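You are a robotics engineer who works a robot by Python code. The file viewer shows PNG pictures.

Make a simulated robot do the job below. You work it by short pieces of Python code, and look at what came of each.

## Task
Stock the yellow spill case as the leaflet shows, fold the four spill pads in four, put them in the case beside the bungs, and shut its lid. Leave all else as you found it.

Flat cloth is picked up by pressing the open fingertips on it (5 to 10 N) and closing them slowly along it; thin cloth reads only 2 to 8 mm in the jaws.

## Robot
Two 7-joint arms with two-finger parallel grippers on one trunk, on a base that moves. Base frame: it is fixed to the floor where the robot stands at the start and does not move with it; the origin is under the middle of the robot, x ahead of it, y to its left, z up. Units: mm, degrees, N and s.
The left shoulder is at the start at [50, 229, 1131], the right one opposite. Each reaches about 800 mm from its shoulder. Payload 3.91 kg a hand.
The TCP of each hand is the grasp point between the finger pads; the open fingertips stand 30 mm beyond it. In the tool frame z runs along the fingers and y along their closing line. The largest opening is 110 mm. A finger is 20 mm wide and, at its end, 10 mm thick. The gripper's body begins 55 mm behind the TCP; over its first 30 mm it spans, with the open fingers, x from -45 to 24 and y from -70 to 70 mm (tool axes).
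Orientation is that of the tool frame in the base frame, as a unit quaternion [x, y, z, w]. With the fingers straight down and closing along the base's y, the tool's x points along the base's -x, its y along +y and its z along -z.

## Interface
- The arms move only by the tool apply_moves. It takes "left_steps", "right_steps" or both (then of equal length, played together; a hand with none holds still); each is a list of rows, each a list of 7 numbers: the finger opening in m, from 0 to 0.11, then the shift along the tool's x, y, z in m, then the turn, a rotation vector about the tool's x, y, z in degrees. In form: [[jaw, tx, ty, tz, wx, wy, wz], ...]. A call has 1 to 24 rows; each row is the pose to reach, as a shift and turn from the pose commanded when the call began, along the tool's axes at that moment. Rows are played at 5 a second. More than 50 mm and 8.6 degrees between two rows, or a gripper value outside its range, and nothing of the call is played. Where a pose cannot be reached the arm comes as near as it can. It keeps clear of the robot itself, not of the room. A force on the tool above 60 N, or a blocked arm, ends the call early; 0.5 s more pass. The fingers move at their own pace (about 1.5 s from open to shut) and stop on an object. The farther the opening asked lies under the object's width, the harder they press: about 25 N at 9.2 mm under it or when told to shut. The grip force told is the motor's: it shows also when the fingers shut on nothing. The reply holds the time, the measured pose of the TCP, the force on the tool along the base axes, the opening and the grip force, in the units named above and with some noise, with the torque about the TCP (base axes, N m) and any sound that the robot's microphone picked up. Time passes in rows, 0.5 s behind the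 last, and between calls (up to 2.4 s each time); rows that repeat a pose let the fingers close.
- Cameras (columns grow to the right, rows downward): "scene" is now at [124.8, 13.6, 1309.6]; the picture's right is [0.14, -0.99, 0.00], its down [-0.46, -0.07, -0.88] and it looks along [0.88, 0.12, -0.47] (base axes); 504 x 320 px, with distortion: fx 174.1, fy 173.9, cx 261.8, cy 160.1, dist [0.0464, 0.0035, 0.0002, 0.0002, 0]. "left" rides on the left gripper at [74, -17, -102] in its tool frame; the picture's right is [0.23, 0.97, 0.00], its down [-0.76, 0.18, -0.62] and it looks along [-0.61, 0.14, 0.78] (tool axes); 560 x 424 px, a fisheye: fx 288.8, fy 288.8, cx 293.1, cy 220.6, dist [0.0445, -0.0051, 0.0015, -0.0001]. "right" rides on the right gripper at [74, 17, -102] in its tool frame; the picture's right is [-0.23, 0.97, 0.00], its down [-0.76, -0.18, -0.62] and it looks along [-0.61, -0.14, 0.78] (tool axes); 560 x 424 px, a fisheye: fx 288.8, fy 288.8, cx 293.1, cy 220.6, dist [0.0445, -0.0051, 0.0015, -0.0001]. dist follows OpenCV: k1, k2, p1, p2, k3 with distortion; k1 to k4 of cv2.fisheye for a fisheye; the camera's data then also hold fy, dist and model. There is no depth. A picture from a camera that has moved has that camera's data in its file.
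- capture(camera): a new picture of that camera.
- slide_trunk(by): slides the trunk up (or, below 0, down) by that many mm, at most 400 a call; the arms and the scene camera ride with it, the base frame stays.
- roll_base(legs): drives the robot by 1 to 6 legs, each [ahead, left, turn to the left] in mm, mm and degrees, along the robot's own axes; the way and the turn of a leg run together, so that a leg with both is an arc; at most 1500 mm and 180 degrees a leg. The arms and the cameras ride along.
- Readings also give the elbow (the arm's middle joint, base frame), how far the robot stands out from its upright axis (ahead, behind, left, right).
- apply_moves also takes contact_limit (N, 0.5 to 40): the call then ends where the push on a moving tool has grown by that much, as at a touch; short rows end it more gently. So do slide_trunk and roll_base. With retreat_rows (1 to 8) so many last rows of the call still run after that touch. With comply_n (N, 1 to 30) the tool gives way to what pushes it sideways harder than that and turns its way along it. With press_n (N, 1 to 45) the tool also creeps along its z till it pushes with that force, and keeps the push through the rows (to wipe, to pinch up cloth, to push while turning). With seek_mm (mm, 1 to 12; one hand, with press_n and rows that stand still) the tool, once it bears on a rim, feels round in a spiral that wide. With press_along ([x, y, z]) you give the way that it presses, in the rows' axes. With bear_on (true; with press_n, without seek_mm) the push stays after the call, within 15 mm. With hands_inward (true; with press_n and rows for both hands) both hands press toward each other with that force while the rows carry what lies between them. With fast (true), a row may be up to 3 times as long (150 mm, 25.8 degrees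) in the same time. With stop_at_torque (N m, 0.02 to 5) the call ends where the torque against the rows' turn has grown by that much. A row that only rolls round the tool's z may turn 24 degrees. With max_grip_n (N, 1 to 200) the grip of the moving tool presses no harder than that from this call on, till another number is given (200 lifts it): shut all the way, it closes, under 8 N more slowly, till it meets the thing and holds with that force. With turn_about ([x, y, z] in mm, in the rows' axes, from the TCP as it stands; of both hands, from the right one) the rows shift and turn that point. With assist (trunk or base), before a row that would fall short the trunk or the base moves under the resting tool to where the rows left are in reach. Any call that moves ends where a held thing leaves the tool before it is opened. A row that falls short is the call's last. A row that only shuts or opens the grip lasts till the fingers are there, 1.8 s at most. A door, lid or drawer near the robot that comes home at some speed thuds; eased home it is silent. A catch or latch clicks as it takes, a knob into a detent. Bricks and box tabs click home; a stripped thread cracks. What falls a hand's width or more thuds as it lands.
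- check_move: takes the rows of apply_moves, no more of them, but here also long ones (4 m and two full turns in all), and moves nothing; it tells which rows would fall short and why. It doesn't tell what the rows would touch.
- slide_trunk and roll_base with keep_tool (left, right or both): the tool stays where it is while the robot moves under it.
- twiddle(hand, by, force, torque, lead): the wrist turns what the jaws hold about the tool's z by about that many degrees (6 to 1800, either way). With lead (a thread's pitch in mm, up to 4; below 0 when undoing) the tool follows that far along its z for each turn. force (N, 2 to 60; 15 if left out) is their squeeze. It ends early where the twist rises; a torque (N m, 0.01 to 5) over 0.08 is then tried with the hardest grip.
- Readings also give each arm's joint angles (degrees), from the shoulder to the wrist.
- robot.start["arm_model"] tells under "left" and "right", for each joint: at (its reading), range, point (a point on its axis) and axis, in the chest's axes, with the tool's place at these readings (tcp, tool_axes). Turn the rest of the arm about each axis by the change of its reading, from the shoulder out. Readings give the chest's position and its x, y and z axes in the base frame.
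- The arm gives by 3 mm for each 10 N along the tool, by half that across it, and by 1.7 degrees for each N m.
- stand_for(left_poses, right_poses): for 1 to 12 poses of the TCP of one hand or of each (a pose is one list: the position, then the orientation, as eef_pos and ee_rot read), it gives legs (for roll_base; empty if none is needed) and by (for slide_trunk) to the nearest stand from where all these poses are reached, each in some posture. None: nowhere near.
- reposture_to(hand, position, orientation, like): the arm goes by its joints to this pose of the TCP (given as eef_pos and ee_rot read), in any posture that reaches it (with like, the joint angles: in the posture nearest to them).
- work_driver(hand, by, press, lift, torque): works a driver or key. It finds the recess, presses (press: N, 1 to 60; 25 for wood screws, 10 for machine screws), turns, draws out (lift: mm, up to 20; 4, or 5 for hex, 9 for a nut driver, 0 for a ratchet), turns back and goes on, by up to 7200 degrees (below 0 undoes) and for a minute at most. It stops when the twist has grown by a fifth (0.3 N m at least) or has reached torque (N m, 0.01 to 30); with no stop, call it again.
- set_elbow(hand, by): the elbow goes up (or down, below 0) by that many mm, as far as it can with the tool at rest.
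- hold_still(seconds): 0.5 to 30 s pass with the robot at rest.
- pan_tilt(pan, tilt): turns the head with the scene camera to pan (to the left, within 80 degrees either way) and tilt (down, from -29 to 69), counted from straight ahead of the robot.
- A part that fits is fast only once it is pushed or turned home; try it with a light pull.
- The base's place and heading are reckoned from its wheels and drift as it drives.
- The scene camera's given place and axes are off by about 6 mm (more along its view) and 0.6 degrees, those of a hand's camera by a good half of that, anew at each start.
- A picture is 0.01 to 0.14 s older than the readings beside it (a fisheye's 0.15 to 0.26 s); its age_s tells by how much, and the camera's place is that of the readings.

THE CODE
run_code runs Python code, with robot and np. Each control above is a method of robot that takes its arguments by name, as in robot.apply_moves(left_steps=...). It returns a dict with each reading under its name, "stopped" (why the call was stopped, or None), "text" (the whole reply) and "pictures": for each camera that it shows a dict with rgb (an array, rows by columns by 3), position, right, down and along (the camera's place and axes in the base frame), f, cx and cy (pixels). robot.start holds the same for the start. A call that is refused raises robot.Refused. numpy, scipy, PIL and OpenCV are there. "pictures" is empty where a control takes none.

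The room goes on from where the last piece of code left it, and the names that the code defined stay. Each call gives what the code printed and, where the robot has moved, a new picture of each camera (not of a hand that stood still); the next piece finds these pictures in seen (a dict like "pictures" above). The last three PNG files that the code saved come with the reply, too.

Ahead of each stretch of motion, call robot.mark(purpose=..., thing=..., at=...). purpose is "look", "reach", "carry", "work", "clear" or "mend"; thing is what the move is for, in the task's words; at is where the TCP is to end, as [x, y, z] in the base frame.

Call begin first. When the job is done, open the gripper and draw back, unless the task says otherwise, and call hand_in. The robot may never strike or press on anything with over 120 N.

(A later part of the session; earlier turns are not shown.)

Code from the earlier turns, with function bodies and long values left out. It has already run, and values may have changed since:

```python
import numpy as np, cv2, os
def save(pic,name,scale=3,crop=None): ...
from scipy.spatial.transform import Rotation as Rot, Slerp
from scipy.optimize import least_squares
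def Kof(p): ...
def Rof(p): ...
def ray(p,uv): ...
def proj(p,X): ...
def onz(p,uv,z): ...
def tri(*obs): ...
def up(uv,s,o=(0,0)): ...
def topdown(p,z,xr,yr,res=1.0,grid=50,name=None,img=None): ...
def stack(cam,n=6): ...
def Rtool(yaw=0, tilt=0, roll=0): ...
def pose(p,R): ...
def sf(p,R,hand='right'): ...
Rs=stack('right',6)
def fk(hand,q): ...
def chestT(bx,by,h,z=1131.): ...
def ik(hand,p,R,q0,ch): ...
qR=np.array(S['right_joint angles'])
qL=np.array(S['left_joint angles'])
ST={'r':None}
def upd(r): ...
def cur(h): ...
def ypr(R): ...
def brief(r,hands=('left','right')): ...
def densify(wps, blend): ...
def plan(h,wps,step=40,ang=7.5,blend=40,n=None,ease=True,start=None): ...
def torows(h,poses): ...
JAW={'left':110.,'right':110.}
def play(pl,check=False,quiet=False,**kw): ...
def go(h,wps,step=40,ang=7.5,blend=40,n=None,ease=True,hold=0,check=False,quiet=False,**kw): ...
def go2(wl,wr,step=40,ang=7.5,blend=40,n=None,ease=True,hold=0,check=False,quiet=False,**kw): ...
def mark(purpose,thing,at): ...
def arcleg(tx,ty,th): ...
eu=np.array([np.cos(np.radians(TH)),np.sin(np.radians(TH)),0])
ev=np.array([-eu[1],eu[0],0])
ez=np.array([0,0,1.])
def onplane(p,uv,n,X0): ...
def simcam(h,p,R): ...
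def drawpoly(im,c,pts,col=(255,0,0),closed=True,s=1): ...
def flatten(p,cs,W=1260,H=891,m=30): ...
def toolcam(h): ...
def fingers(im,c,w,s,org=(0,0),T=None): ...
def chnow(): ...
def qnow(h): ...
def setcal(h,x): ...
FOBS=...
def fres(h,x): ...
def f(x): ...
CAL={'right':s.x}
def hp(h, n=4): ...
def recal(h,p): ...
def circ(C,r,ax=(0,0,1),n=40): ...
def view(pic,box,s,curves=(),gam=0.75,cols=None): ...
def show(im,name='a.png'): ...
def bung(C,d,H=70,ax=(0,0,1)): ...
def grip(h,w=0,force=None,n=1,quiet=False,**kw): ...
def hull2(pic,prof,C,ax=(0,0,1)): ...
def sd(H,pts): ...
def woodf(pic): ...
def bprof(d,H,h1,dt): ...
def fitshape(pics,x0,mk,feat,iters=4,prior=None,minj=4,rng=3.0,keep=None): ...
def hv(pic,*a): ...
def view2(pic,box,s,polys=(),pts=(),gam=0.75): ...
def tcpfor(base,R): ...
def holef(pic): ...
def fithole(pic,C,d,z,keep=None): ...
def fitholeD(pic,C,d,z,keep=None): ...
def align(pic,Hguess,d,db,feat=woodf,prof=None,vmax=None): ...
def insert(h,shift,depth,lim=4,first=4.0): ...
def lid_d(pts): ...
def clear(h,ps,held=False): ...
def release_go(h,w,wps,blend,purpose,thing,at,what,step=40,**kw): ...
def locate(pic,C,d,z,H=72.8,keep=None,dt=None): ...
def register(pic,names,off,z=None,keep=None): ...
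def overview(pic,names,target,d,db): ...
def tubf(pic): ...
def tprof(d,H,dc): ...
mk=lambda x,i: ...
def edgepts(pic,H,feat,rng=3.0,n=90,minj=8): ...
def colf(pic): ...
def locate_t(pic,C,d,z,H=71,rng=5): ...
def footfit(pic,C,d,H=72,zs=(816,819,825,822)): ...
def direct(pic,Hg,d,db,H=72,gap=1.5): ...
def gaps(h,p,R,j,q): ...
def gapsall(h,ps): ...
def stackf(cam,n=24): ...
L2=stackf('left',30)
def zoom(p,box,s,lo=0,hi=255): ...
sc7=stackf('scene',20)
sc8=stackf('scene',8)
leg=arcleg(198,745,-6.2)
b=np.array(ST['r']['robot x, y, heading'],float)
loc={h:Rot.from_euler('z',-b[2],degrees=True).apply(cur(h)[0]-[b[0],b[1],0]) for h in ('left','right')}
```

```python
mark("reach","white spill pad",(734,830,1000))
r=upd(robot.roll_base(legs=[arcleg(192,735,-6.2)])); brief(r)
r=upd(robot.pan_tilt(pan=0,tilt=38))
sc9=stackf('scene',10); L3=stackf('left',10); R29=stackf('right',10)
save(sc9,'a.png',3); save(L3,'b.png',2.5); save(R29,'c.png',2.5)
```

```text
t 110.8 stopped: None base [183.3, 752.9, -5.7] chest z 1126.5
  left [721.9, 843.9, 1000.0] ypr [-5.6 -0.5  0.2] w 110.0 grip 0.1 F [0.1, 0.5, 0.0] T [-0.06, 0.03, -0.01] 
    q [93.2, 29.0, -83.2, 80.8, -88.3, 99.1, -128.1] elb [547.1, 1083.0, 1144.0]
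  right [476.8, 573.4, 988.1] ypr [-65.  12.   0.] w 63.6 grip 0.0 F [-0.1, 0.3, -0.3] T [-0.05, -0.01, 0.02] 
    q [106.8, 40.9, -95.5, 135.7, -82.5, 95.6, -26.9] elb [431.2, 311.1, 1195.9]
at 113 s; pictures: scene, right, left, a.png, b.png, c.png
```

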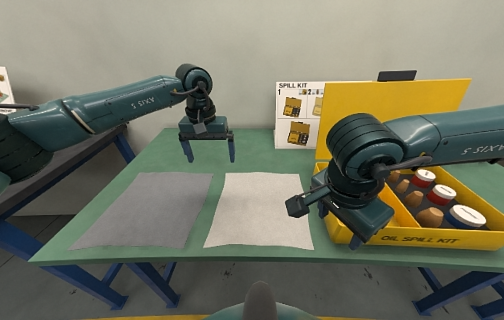

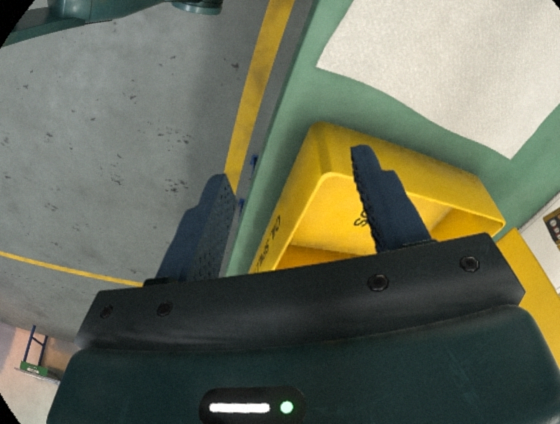

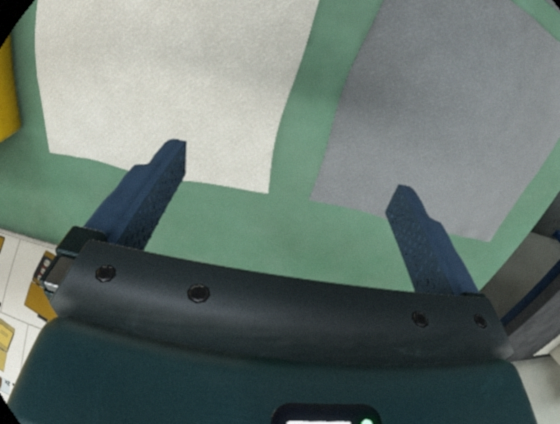

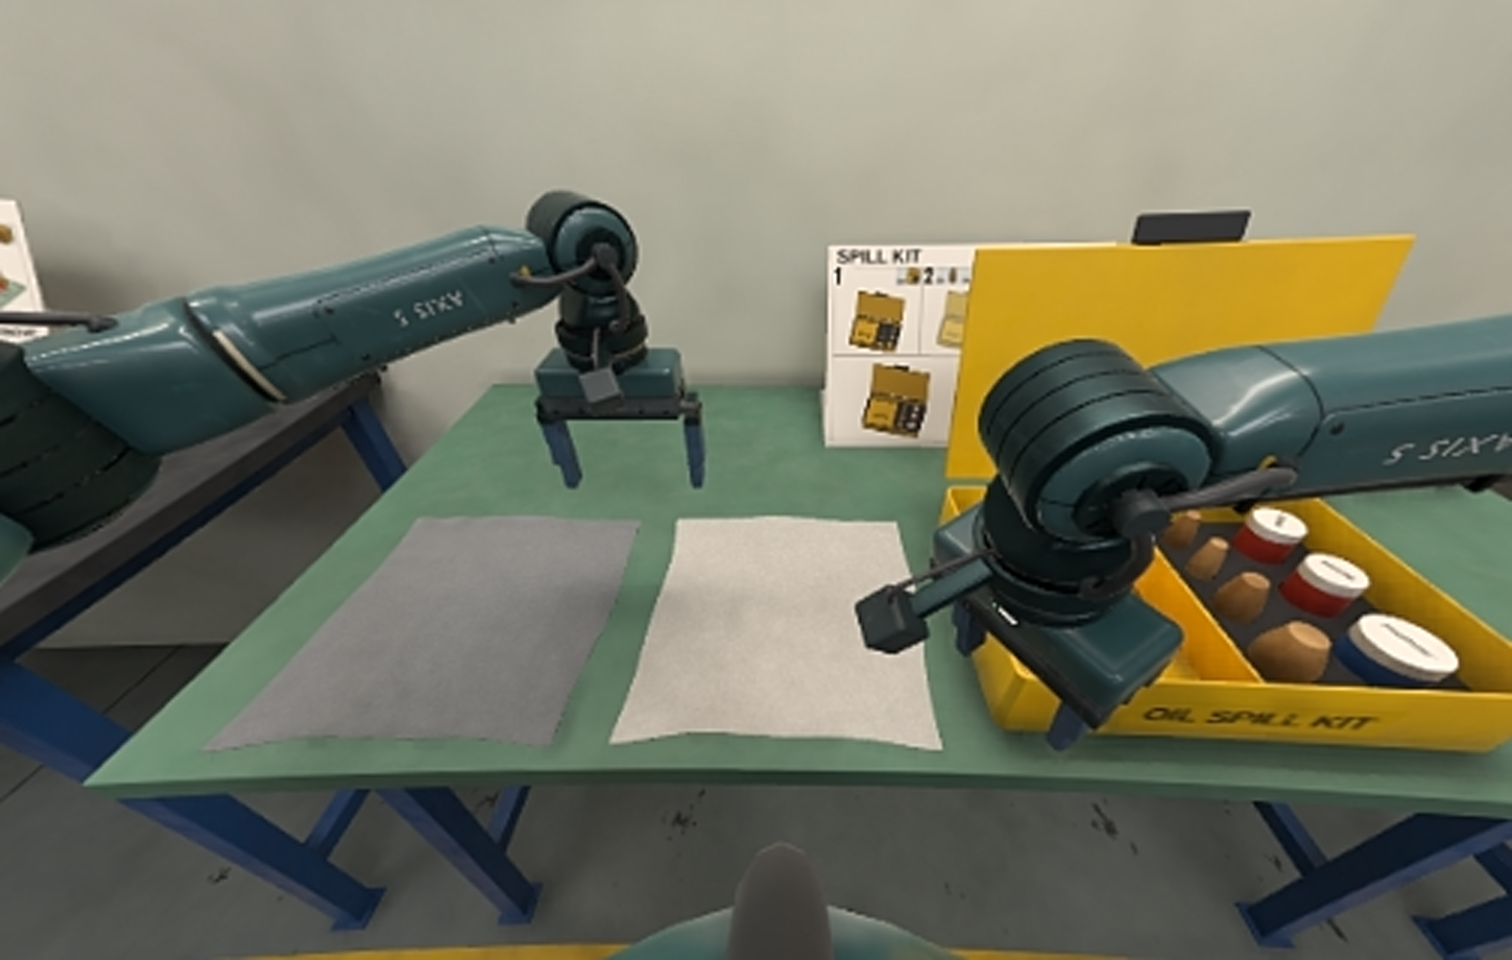

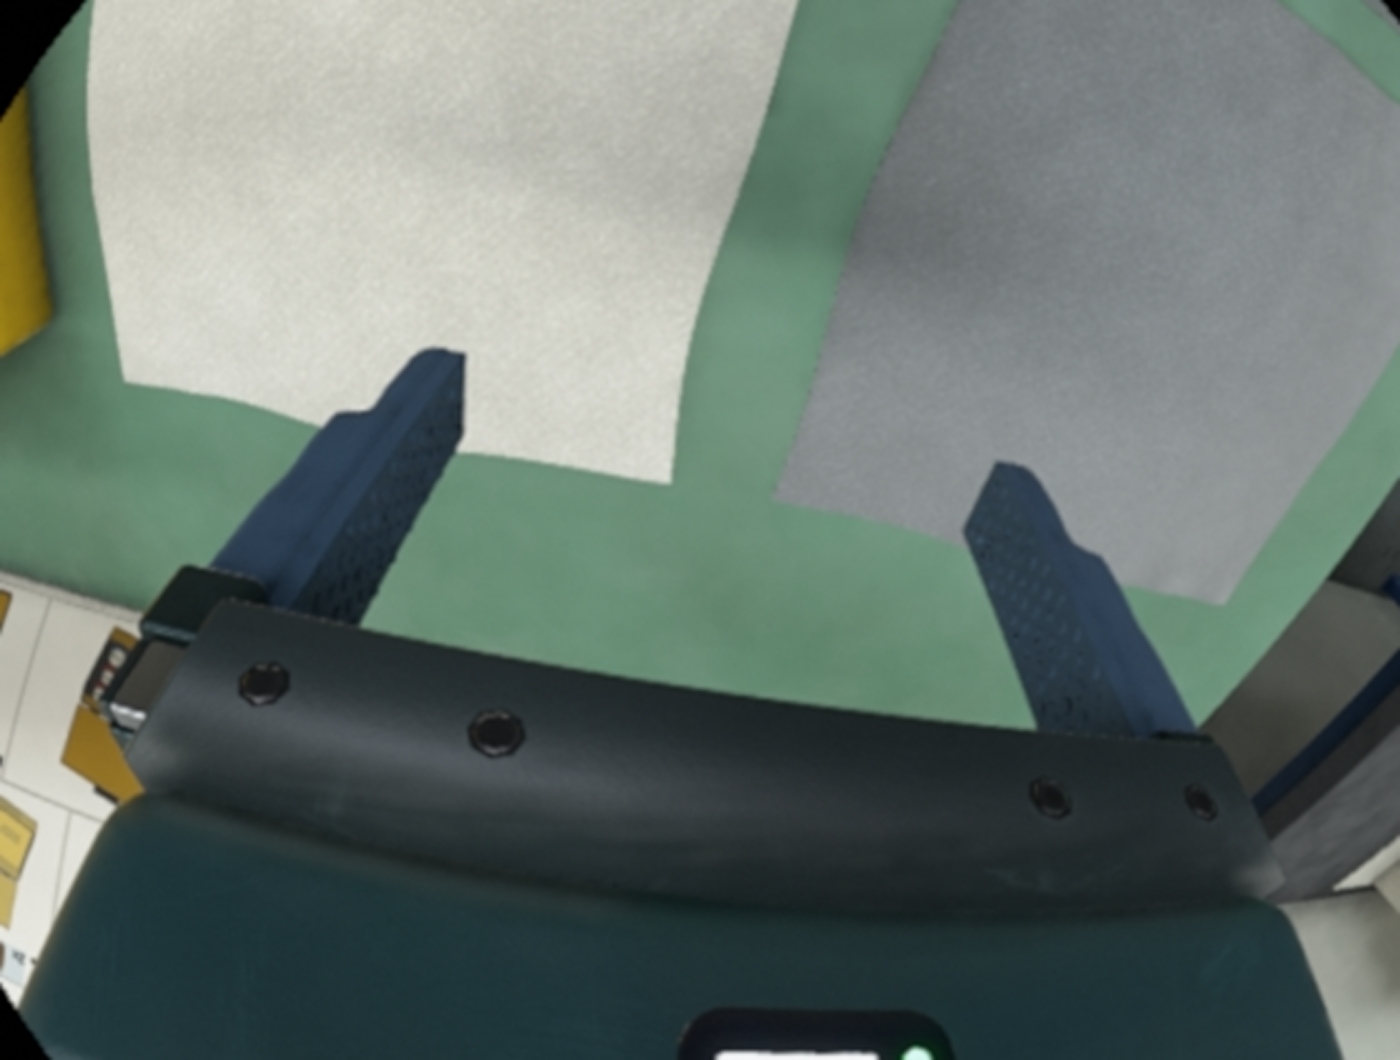

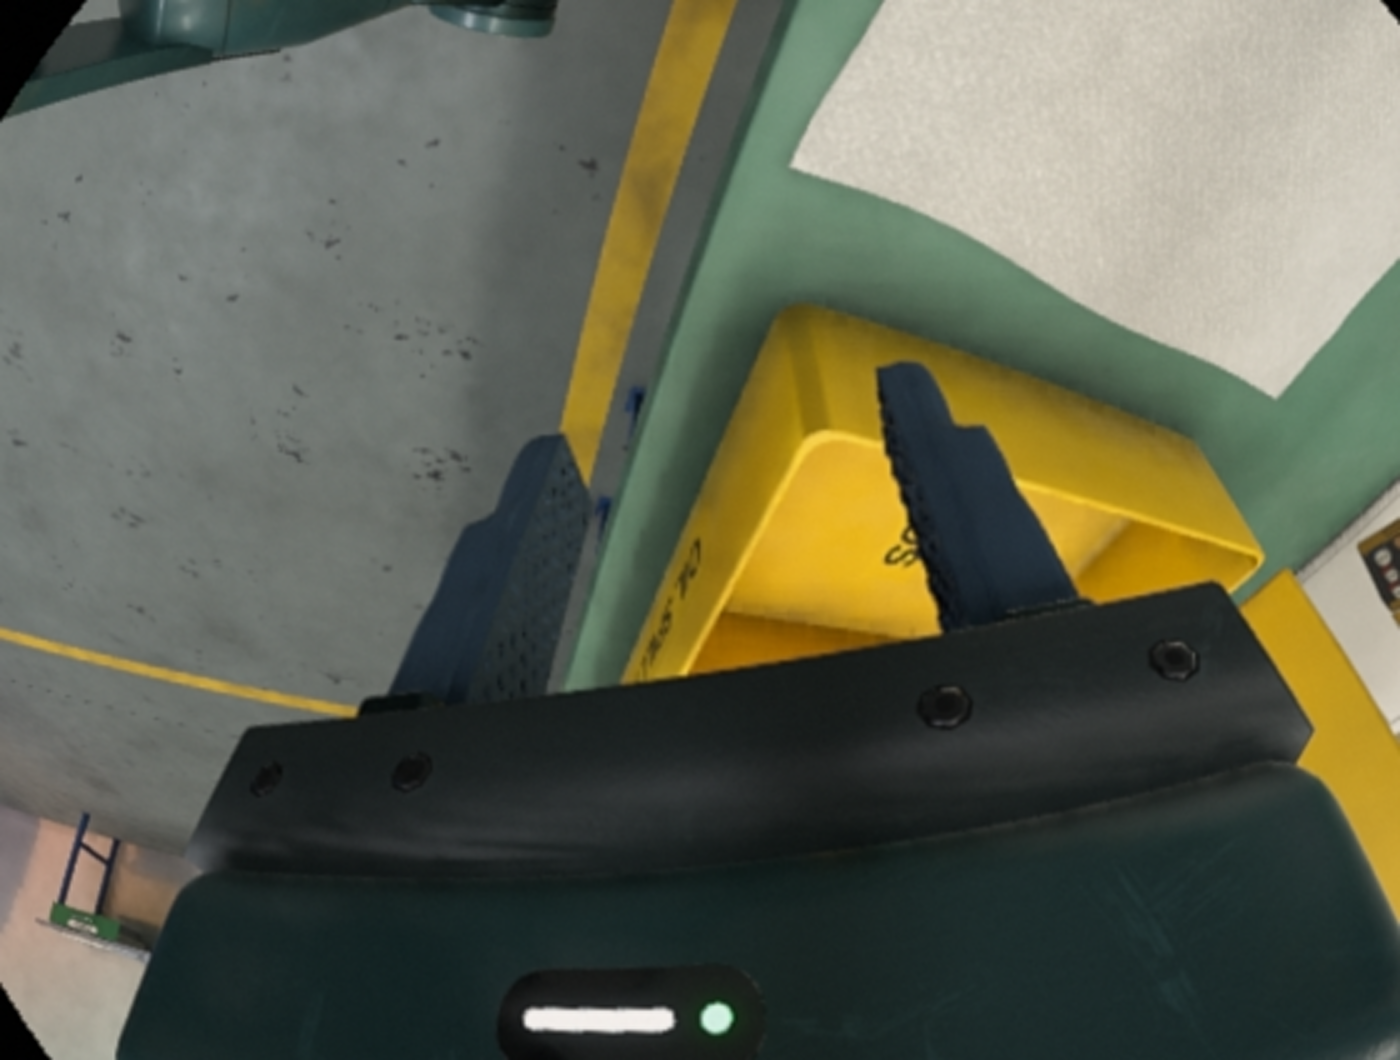

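```python
c=toolcam('left')
im=zoom(L3,(100,120,500,300),4,0,200); im=np.clip(255*(im/255.)**0.7,0,255).astype(np.uint8); fingers(im,c,110,4,(100,120)); show(im,'a.png')
show(zoom(R29,(300,40,400,110),14,40,240),'b.png')
topdown(sc9,820,(430,930),(400,1300),0.6,50,'c.png');
```

```text
at 113 s; pictures: a.png, b.png, c.png
```

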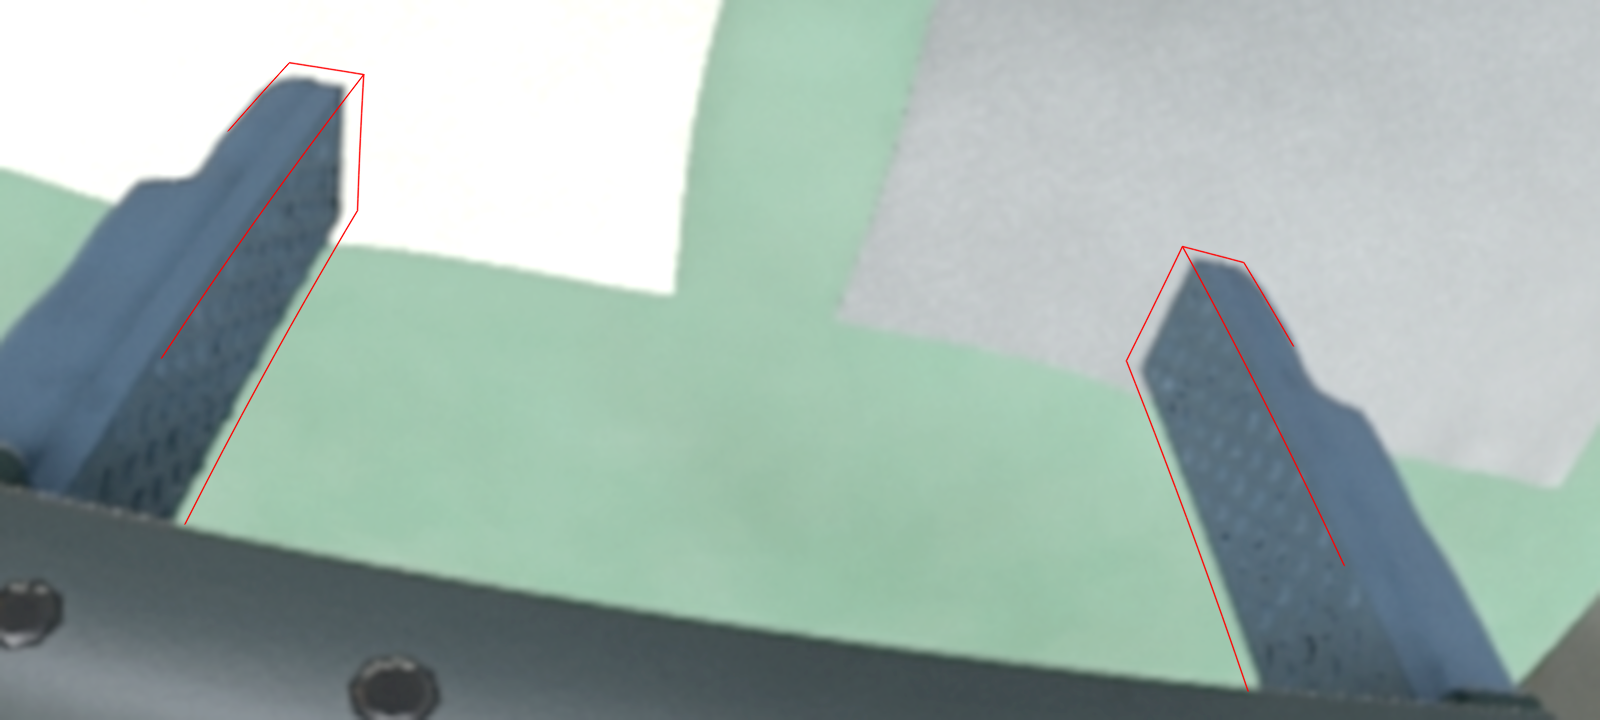

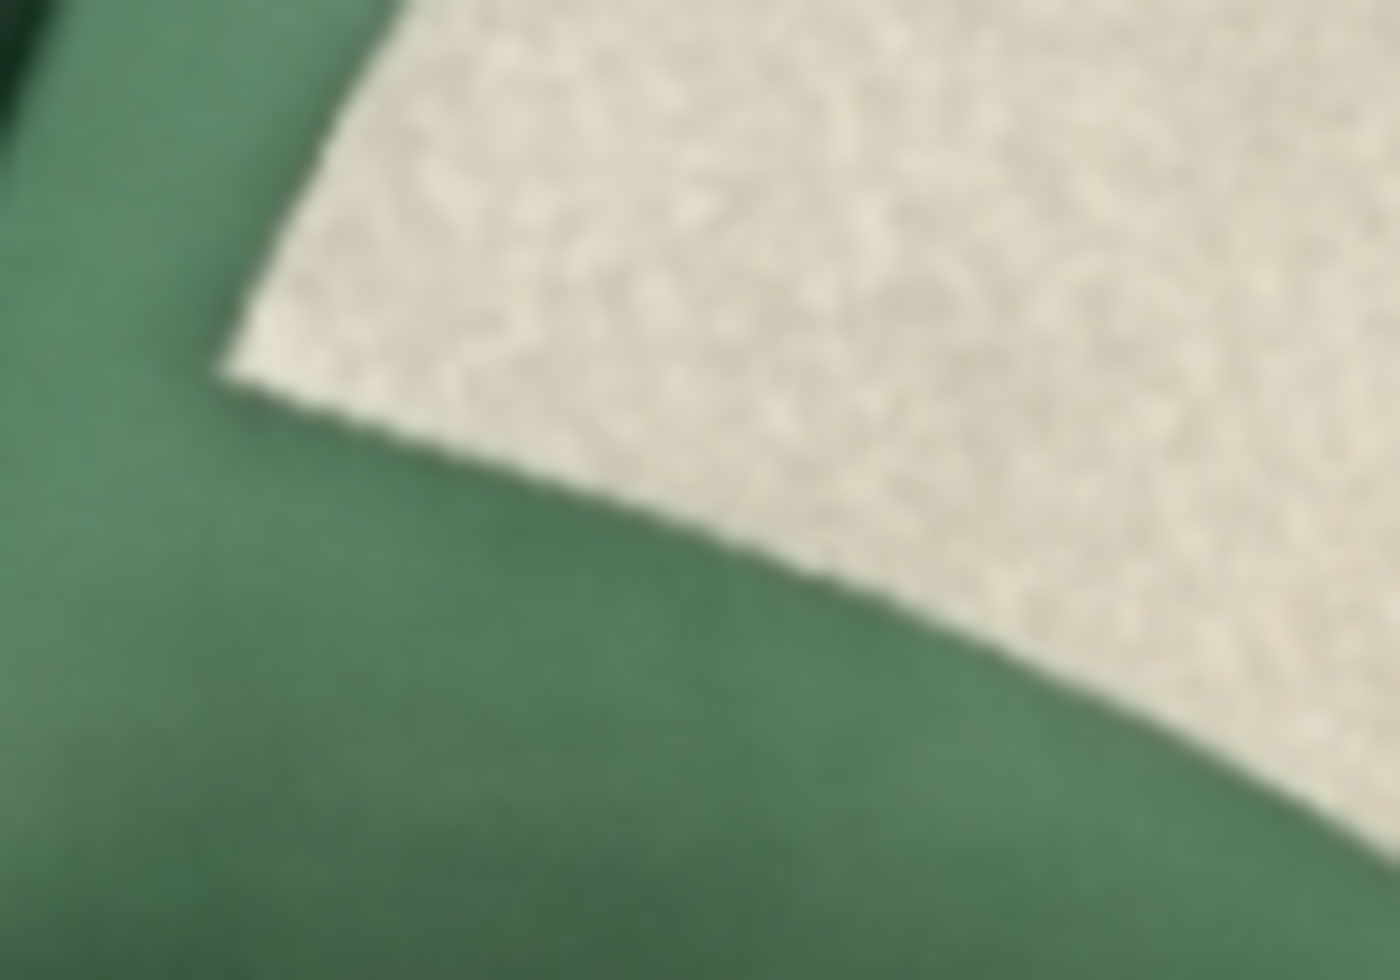

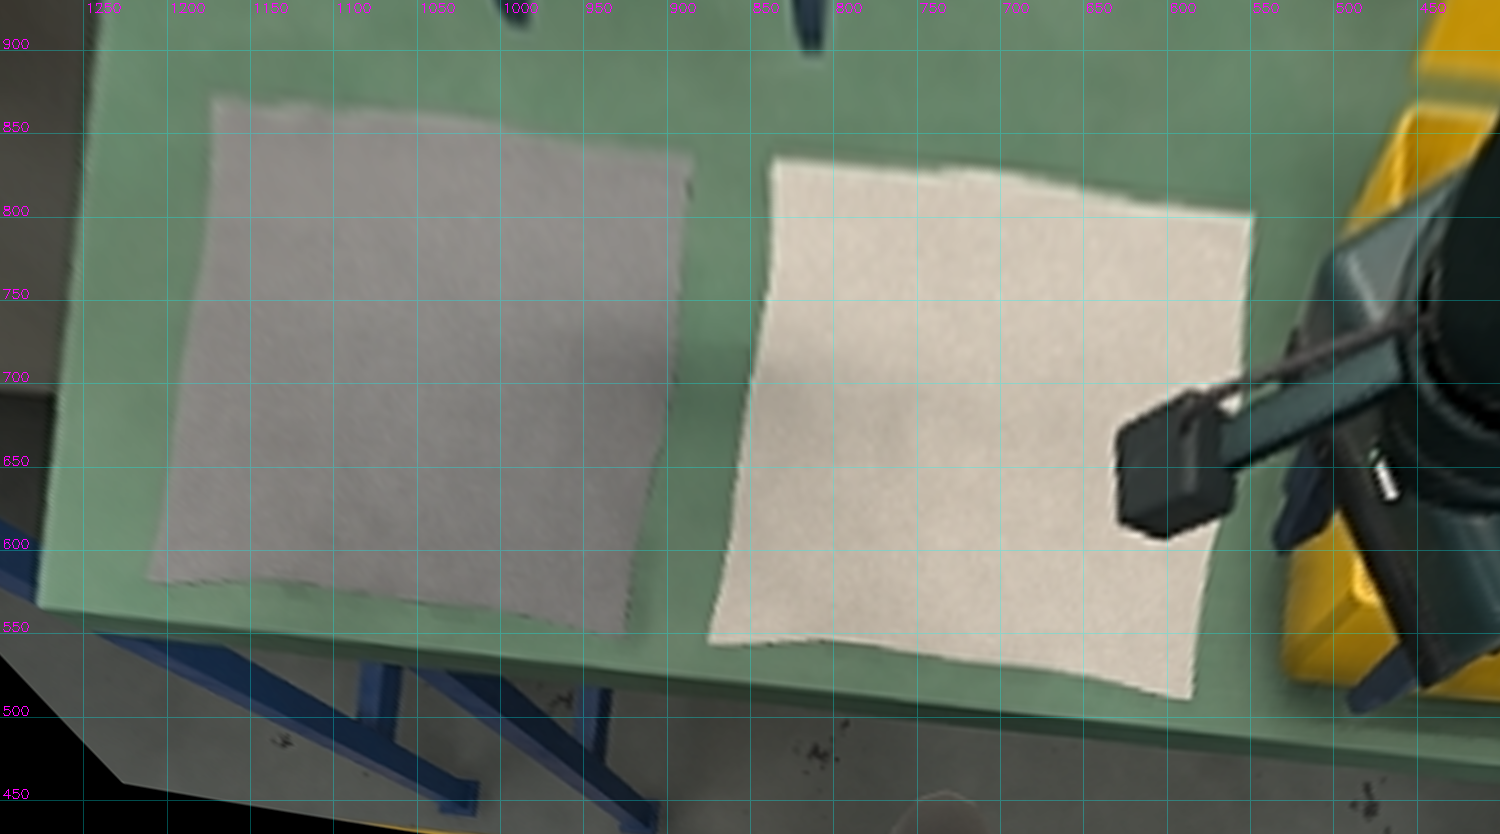

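```python
FOBS['left']=[(110,-1,10,(344,87)),(110,-1,-10,(340,214)),(110,1,10,(1193,258)),(110,1,-10,(1142,371))]
def f(x):
    setcal('left',x); return np.r_[fres('left',x),x[:3]/2.5,x[3:6]/0.35,(x[6]-1.41)/0.2]
s=least_squares(f,np.zeros(7)); f(s.x); print(np.round(s.x,2).tolist(),f(s.x)); CAL['left']=s.x
L3c=recal('left',L3); R29c=recal('right',R29)
Z0=820
print('L: FL',onz(L3c,up((672,484),2.5),Z0),'FR',onz(L3c,up((123,381),2.5),Z0),'grey FR',onz(L3c,up((775,499),2.5),Z0),'grey FL',onz(L3c,up((1225,604),2.5),Z0))
print('R: NR',onz(R29c,up((789,167),2.5),Z0),'FR',onz(R29c,up((1277,399),2.5),Z0))
print('tri FR',tri((L3c,up((123,381),2.5)),(R29c,up((1277,399),2.5))))
print('S:',[onz(sc9,up(uv,3),Z0) for uv in [(610,743),(942,750),(896,522),(677,519)]])
print('case rim FL',onz(R29c,up((812,433),2.5),903),'BL',onz(R29c,up((1264,558),2.5),903),'lid BL',onz(R29c,up((1288,570),2.5),908))
TH=-6.3
def UV(p): p=np.array(p,float); return np.array([p@eu,p@ev,p[2]])
def W(u,v,z): return u*eu+v*ev+z*ez
print('base',UV([183.3,752.9,0]),[UV(onz(sc9,up(uv,3),Z0)) for uv in [(610,743),(942,750),(896,522),(677,519)]])
for h,v in (('left',895),('right',655)):
    for u,z,tilt in ((720,850,0),(720,850,-8),(590,985,15),(455,852,30),(455,852,38)):
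        q,ep,er,J=ik(h,W(u,v,z),Rtool(-6,tilt),qR if h=='right' else qL,chnow()); print(h,u,tilt,q,ep,er,'elb',J[3])
```

```text
[0.43, 0.48, 2.21, 0.04, -0.04, 0.21, 1.55] [ 0.3 -2.   0.2  2.1  0.9 -0.3 -1.6  0.3  0.2  0.2  0.9  0.1 -0.1  0.6  0.7]
L: FL [830.5 830.8 820. ] FR [794.5 538.1 820. ] grey FR [832.9 879.3 820. ] grey FL [ 869.4 1169.9  820. ]
R: NR [504.8 580.6 820. ] FR [794.4 542.5 820. ]
tri FR (array([792. , 542.9, 823. ]), [0.9, 0.9])
S: [array([544.1, 874.4, 820. ]), array([510. , 586.1, 820. ]), array([800.2, 548.3, 820. ]), array([834. , 836.9, 820. ])]
case rim FL [517.8 526.9 903. ] BL [757.7 502.1 903. ] lid BL [774.9 501.6 908. ]
base [100.9 768.3   0. ] [array([446.5, 928. , 820. ]), array([443.7, 637.7, 820. ]), array([736.3, 631.5, 820. ]), array([738.8, 922.1, 820. ])]
left 720 0 [  81.2    8.7  -89.5   39.9  -94.9   82.8 -149.1] 0.0 0.0 elb [ 562.7  974.7 1079.4]
left 720 -8 [  81.4   -6.7  -87.9    7.8  -92.3   89.5 -166.1] 0.9 0.2 elb [ 551.3  892.4 1081.7]
left 590 15 [  91.5   35.1  -84.2  103.8 -101.2   90.5 -112.4] 0.0 0.0 elb [ 534.7 1112.8 1135.2]
left 455 30 [  68.    42.1  -95.6  137.2 -145.9   91.5  -84.2] 0.0 0.0 elb [ 497.9 1147.5 1033.5]
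left 455 38 [  65.8   41.7  -99.2  139.4 -158.5   93.9  -81.3] 0.0 0.0 elb [ 494.7 1146.1 1023.4]
right 720 0 [  88.3    9.2 -109.5   42.5  -76.3   75.5 -147.6] 0.0 0.0 elb [ 516.7  460.9 1110.5]
right 720 -8 [  84.2   -1.8 -108.    17.6  -72.    86.7 -160.9] 0.0 0.0 elb [ 520.8  520.6 1089.3]
right 590 15 [ 109.6   34.  -106.6  104.6  -89.9   75.6 -109.3] 0.0 0.0 elb [ 450.6  340.1 1210.9]
right 455 30 [  82.1   38.5 -109.8  137.4 -142.    86.2  -73. ] 0.0 0.0 elb [ 445.5  319.6 1085.1]
right 455 38 [  79.2   37.4 -112.5  139.4 -154.1   91.3  -69.4] 0.0 0.0 elb [ 446.5  324.3 1070.7]
at 113 s; pictures: none, as the robot has not moved
```

```python
LID={'A':W(721,582-400,907),'B':80*eu+236*ez}
Rf=Rtool(-6.3,0)
wl=[(W(715,895,925),Rf,44),(W(720,893,880),Rf,38)]
wr=[(W(590,662,975),Rtool(-20,3),48),(W(712,657,925),Rf,40),(W(720,655,880),Rf,38)]
ps=plan('right',wr,blend=[50,20]); gapsall('right',ps)
r=go2(wl,wr,blend=35,check=True)
if 'every row' in r['text']:
    mark("reach","white spill pad, far corners",W(720,893,850))
    r=go2(wl,wr,blend=35)
    L4=hp('left',6); R30=hp('right',6)
    def tdUV(p,z,ur,vr,res=0.4,grid=20,gam=0.8):
        us=np.arange(ur[1],ur[0],-res); vs=np.arange(vr[1],vr[0],-res); V,U=np.meshgrid(vs,us)
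        uv=proj(p,U[...,None]*eu+V[...,None]*ev+z*ez).astype(np.float32); im=cv2.remap(p['rgb'],uv[...,0],uv[...,1],cv2.INTER_CUBIC); im=np.clip(255*(im/255.)**gam,0,255).astype(np.uint8); ov=im.copy()
        if grid:
          for x in range(int(np.ceil(ur[0]/grid)*grid),int(ur[1]),grid):
            r_=int(round((ur[1]-x)/res)); cv2.line(ov,(0,r_),(im.shape[1],r_),(0,200,255),1); [cv2.putText(i_,str(x),(2,r_-2),0,0.42,(255,0,255),1) for i_ in (im,ov)]
          for y in range(int(np.ceil(vr[0]/grid)*grid),int(vr[1]),grid):
            c_=int(round((vr[1]-y)/res)); cv2.line(ov,(c_,0),(c_,im.shape[0]),(0,200,255),1); [cv2.putText(i_,str(y),(c_+2,12),0,0.42,(255,0,255),1) for i_ in (im,ov)]
        return cv2.addWeighted(im,0.72,ov,0.28,0)
    show(np.hstack([tdUV(L4,820,(650,790),(830,990),0.2),tdUV(R30,820,(650,790),(560,720),0.2)]))
```

```text
min body/cam/arm gap [15. 91. 29.] ik 0.0 q7 -145.0 -34.0
12 rows; every row is in reach
t 115.6 stopped: None base [183.3, 753.0, -5.7] chest z 1127.0
  left [811.6, 809.6, 880.2] ypr [-6.3  0.2  0. ] w 39.2 grip 0.1 F [-0.2, 0.1, 0.0] T [0.01, -0.03, 0.01] 
    q [83.6, 9.7, -88.0, 42.7, -95.1, 85.8, -147.8] elb [565.1, 980.0, 1093.0]
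  right [786.5, 572.9, 880.3] ypr [-6.3  0.2  0. ] w 37.6 grip 0.1 F [-0.1, 0.3, -0.2] T [-0.04, 0.0, 0.01] 
    q [86.4, 11.5, -95.6, 45.1, -88.2, 83.0, -145.5] elb [514.1, 450.1, 1106.2]
  >> left joints allow a turn about the tool's z of: [20.0, -320.0]
  >> right joints allow a turn about the tool's z of: [320.0, -20.0]
at 116 s; pictures: scene, right, left, a.png
```

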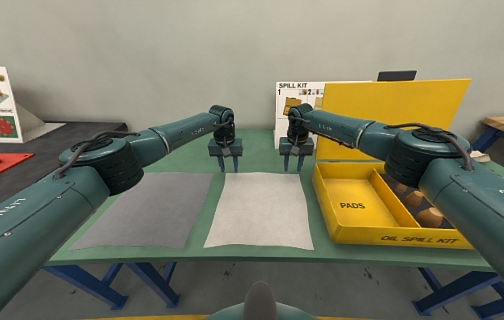

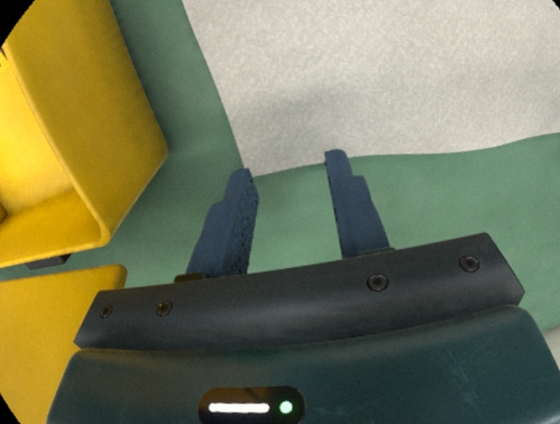

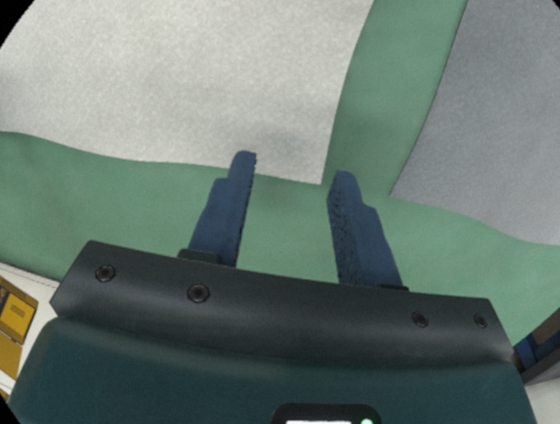

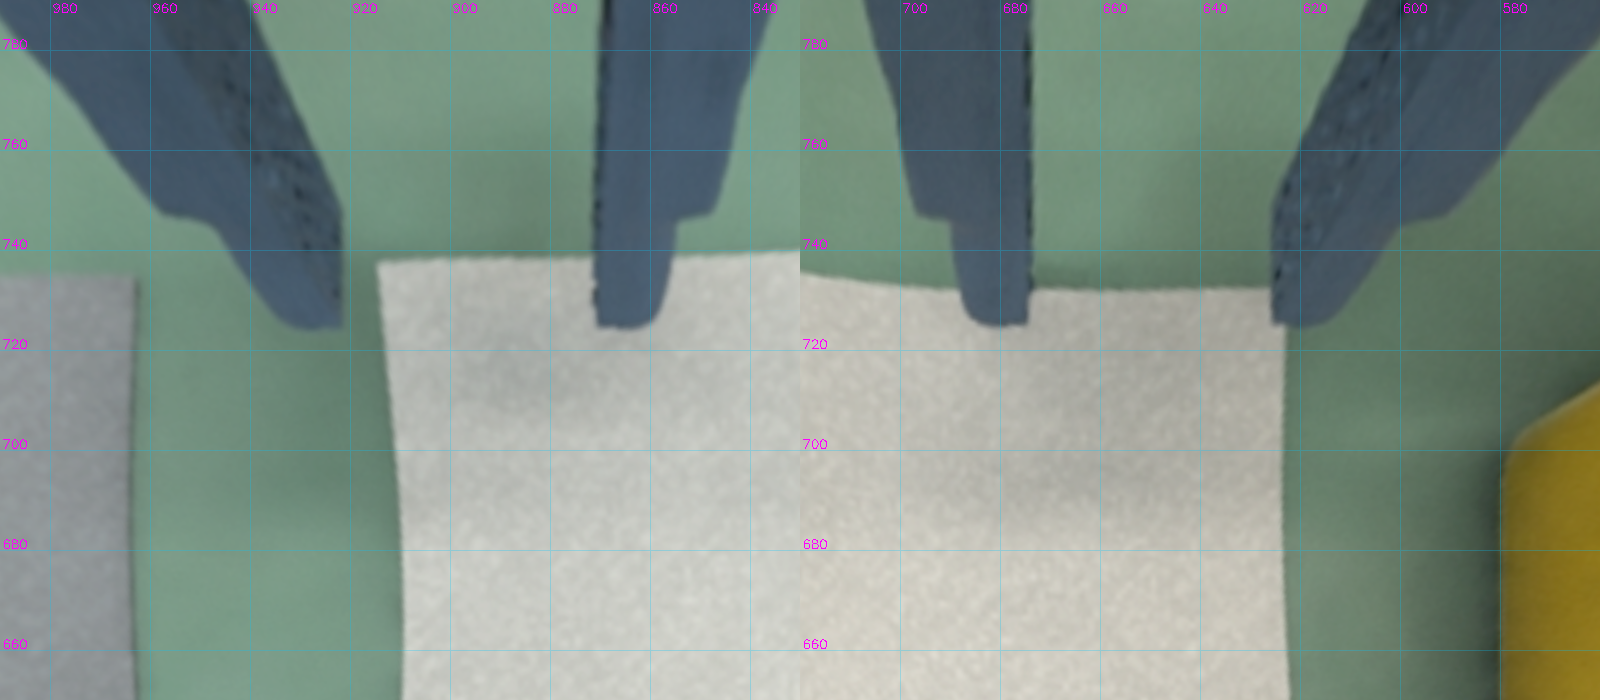

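```python
print('lid corner',UV(onz(R30,(126,266),908)))
def full(r): print(r['text'])
mark("reach","white spill pad, far corners",W(725,885,850))
r=go2([(W(725,885,857),Rf,38)],[(W(720,653,857),Rf,38)],step=14,quiet=True)
pl,Rl,_=cur('left'); pr,Rr_,_=cur('right')
r=play({'left':[(pl,Rl,38)]*4,'right':[(pr,Rr_,38)]*4},press_n=7,max_grip_n=30)
```

```text
lid corner [713.2 584.3 908. ]
t 117.8 stopped: None base [183.3, 753.0, -5.7] chest z 1127.1
  left [816.9, 802.0, 852.0] ypr [-6.1  0.  -0.1] w 36.3 grip 0.8 F [-0.6, 0.7, 6.9] T [-0.02, 0.01, 0.0] 
    q [81.1, 5.2, -88.5, 34.3, -95.5, 83.1, -151.4] elb [561.9, 956.2, 1079.0]
  right [785.7, 572.3, 847.2] ypr [-6.3 -0.1 -0.1] w 37.6 grip 0.0 F [0.0, 0.4, 2.5] T [-0.09, 0.0, 0.01] 
    q [83.2, 10.1, -96.2, 42.0, -89.0, 80.2, -147.0] elb [514.2, 457.0, 1088.0]
  >> left joints allow a turn about the tool's z of: [20.0, -320.0]
  >> right joints allow a turn about the tool's z of: [320.0, -20.0]
at 118 s; pictures: scene, right, left
```

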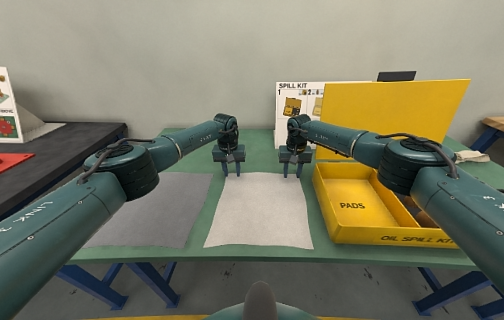

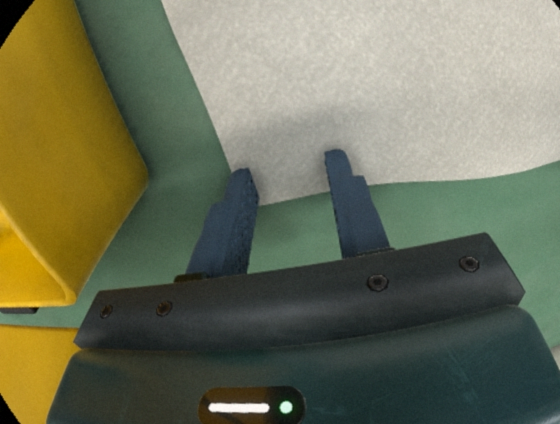

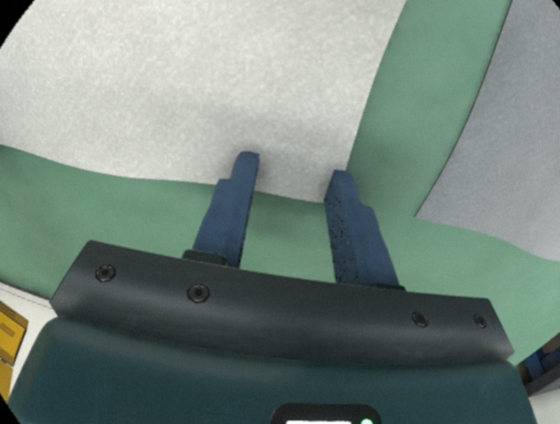

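```python
def pinch(hands,inward,w0=None,n_wait=2,force=7,grip=30,stepw=5):
    pl={}; n=None
    w0=w0 or JAW[hands[0]]
    ws=list(np.linspace(w0,0,int(np.ceil(w0/stepw))+1)[1:])
    for h in hands:
        p,R,_=cur(h); d=np.array(inward[h],float)
        pl[h]=[(p,R,w0)]*n_wait+[(p+d*(w0-max(w,4))/2,R,w) for w in ws]; pl[h]+=[pl[h][-1]]*2
    return play(pl,press_n=force,max_grip_n=grip)
mark("work","white spill pad: pinch the far corners",W(725,868,852))
r=pinch(('left','right'),{'left':-ev,'right':ev},38)
L5=hp('left',4); R31=hp('right',4)
show(np.hstack([view(L5,(150,20,450,280),2.6,gam=1),view(R31,(140,20,440,280),2.6,gam=1)]))
```

```text
t 125.3 stopped: None base [183.3, 753.0, -5.7] chest z 1127.0
  left [815.0, 785.8, 852.0] ypr [-6.3  0.1 -0.1] w 5.7 grip 3.7 F [-0.9, 1.9, 9.0] T [-0.03, 0.08, 0.02] 
    q [81.1, 2.3, -88.6, 31.7, -95.5, 82.9, -151.3] elb [561.1, 939.9, 1078.9]
  right [787.9, 588.5, 847.1] ypr [-6.4  0.1 -0.1] w 2.4 grip 24.5 F [0.2, 0.1, 5.4] T [-0.07, 0.0, 0.01] 
    q [83.0, 7.5, -96.2, 39.8, -89.1, 80.2, -146.3] elb [517.0, 471.1, 1086.9]
  >> left joints allow a turn about the tool's z of: [20.0, -320.0]
  >> right joints allow a turn about the tool's z of: [320.0, -20.0]
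at 125 s; pictures: scene, right, left, a.png
```

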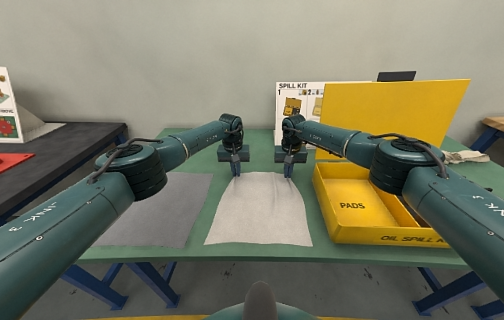

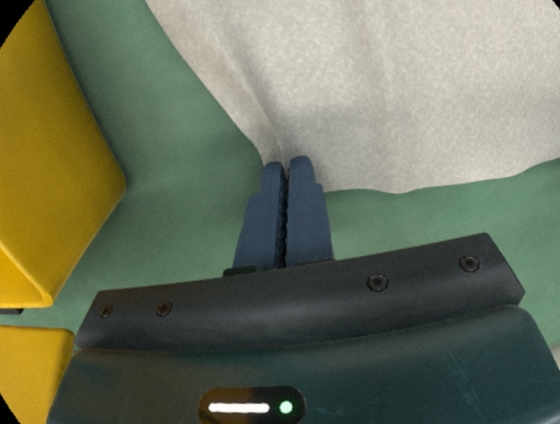

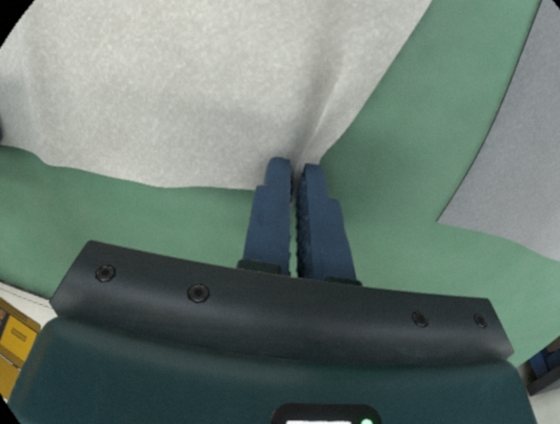

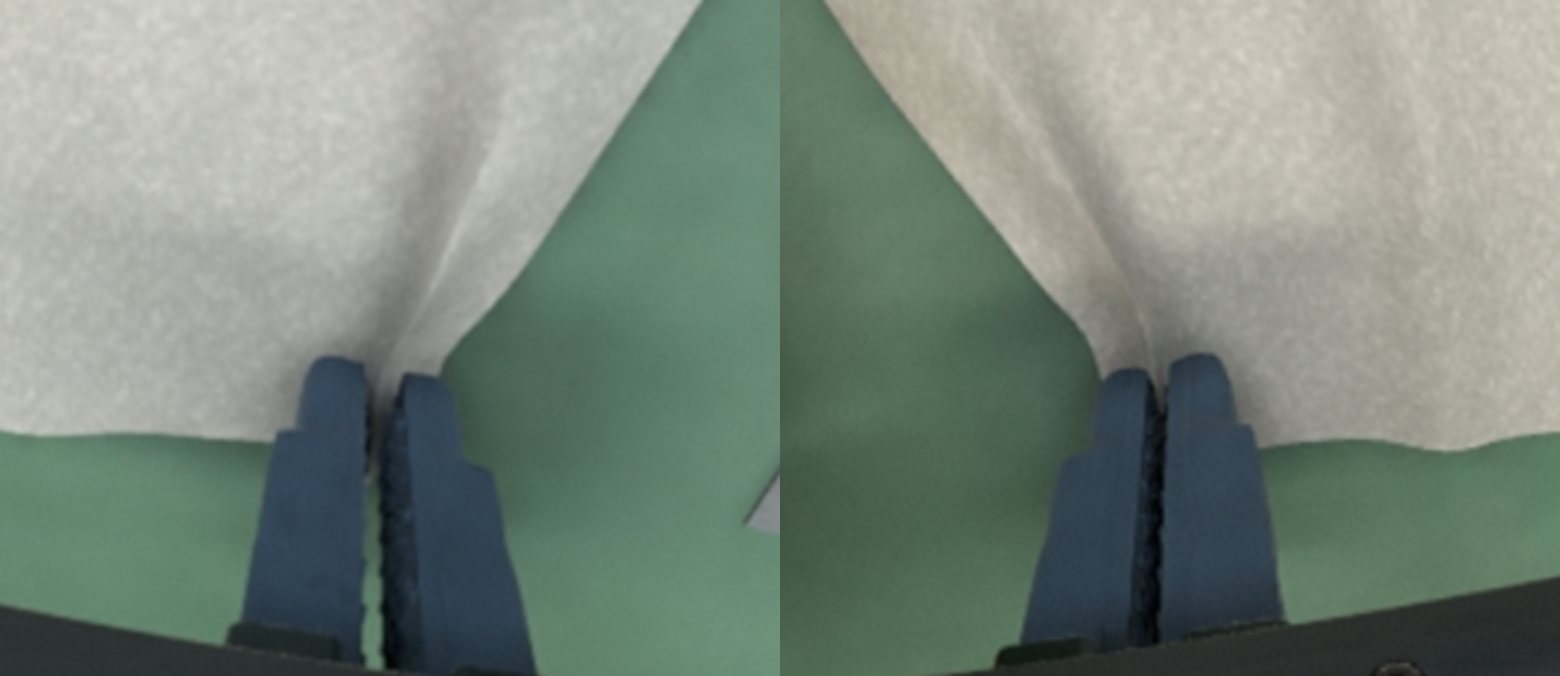

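```python
rr=robot.capture(camera='left'); print({k:v for k,v in rr.items() if k!='pictures'})
L5=hp('left',4); R31=hp('right',4)
show(np.hstack([view(L5,(230,120,370,280),5,gam=0.7),view(R31,(220,120,360,280),5,gam=0.7)]))
```

```text
{'stopped': None, 'text': 'taken', 'taken': ''}
at 125 s; pictures: a.png
```

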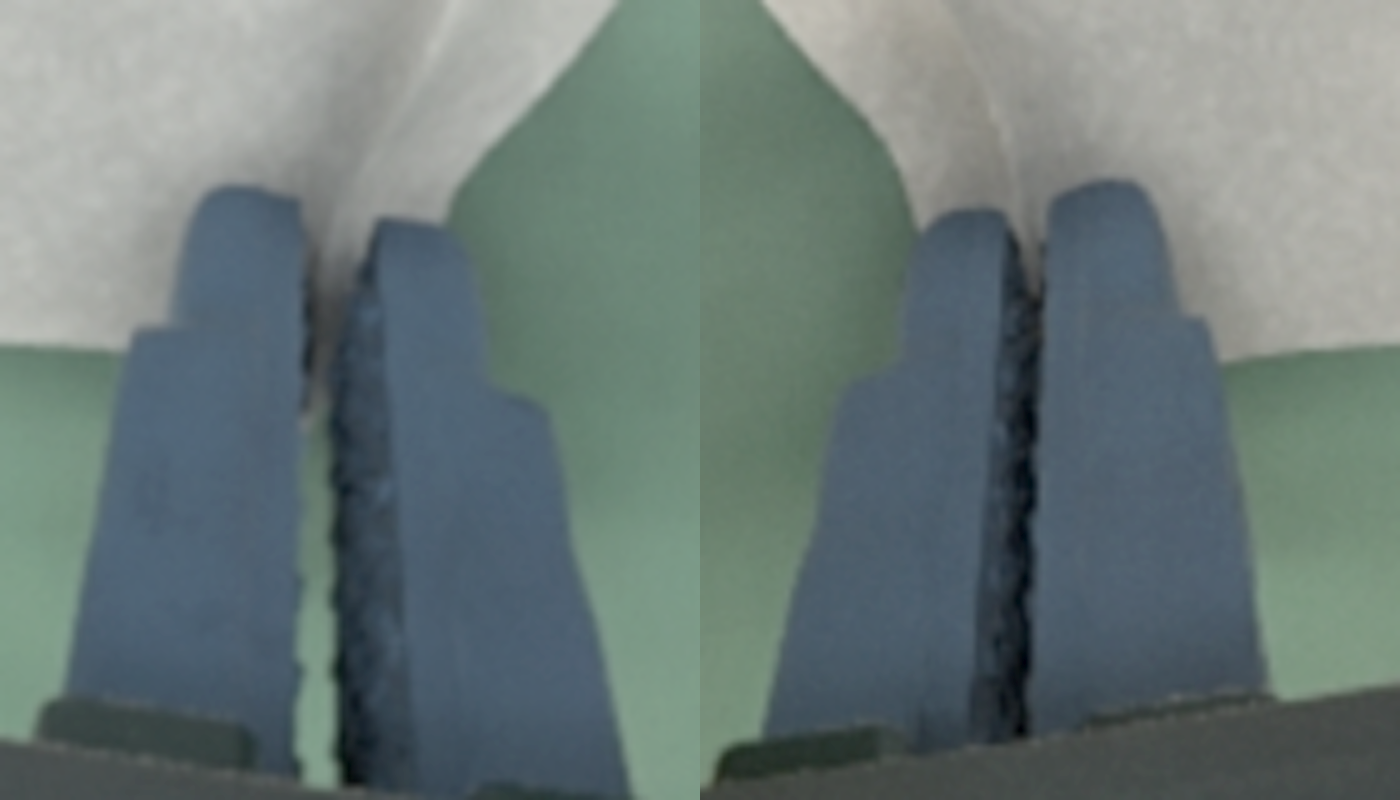

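```python
pl,Rl,_=cur('left'); pr,Rr_,_=cur('right')
r=play({'left':[(pl,Rl,0)],'right':[(pr,Rr_,0)]},max_grip_n=200)
```

```text
t 125.6 stopped: None base [183.3, 753.0, -5.7] chest z 1127.0
  left [815.0, 785.8, 852.0] ypr [-6.3  0.1 -0.1] w 5.7 grip 4.4 F [-0.6, 1.7, 8.4] T [-0.02, 0.06, 0.02] 
    q [81.1, 2.3, -88.6, 31.6, -95.5, 82.9, -151.3] elb [561.1, 939.9, 1078.9]
  right [787.9, 588.5, 847.0] ypr [-6.4  0.2 -0.1] w 2.4 grip 25.2 F [-0.1, 0.3, 5.9] T [-0.06, 0.02, 0.0] 
    q [83.0, 7.5, -96.2, 39.9, -89.1, 80.1, -146.3] elb [517.0, 471.1, 1086.9]
  >> left joints allow a turn about the tool's z of: [20.0, -320.0]
  >> right joints allow a turn about the tool's z of: [320.0, -20.0]
at 126 s; pictures: scene
```

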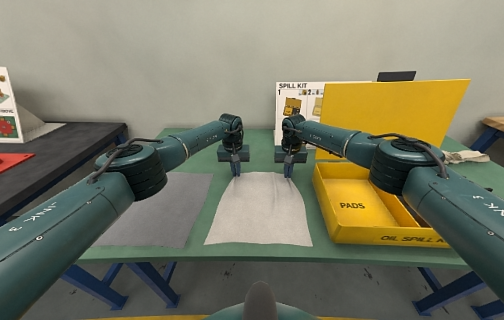

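```python
pl,Rl,_=cur('left')
mark("mend","white spill pad: left pinch",pl+[0,0,1])
r=play({'left':[(pl+[0,0,0.6],Rl,0),(pl+[0,0,1.2],Rl,0)]},max_grip_n=200)
```

```text
t 126.1 stopped: None base [183.3, 753.0, -5.7] chest z 1127.0
  left [815.0, 785.8, 852.0] ypr [-6.3  0.1 -0.1] w 5.5 grip 3.5 F [-0.3, 1.7, 6.9] T [-0.02, 0.05, 0.02] 
    q [81.1, 2.3, -88.6, 31.7, -95.5, 83.0, -151.3] elb [561.0, 940.0, 1080.0]
  >> left joints allow a turn about the tool's z of: [20.0, -320.0]
at 126 s; pictures: scene
```

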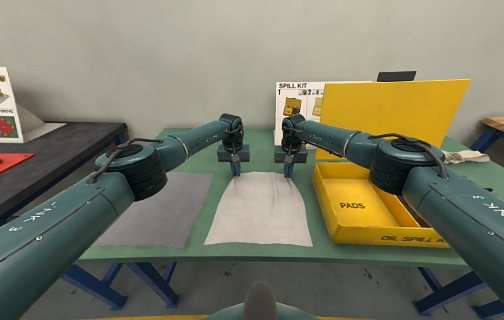

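```python
pl,Rl,_=cur('left')
r=play({'left':[(pl,Rl,10),(pl,Rl,0),(pl,Rl,0)]})
```

```text
t 133.0 stopped: None base [183.3, 753.0, -5.7] chest z 1127.1
  left [816.1, 785.3, 852.0] ypr [-6.3 -0.3 -0.2] w 2.6 grip 9.4 F [-0.9, -0.1, 2.9] T [0.01, -0.01, 0.01] 
    q [81.2, 1.5, -88.5, 29.7, -95.2, 83.3, -152.4] elb [560.0, 936.1, 1080.1]
  >> left joints allow a turn about the tool's z of: [20.0, -320.0]
at 133 s; pictures: scene
```

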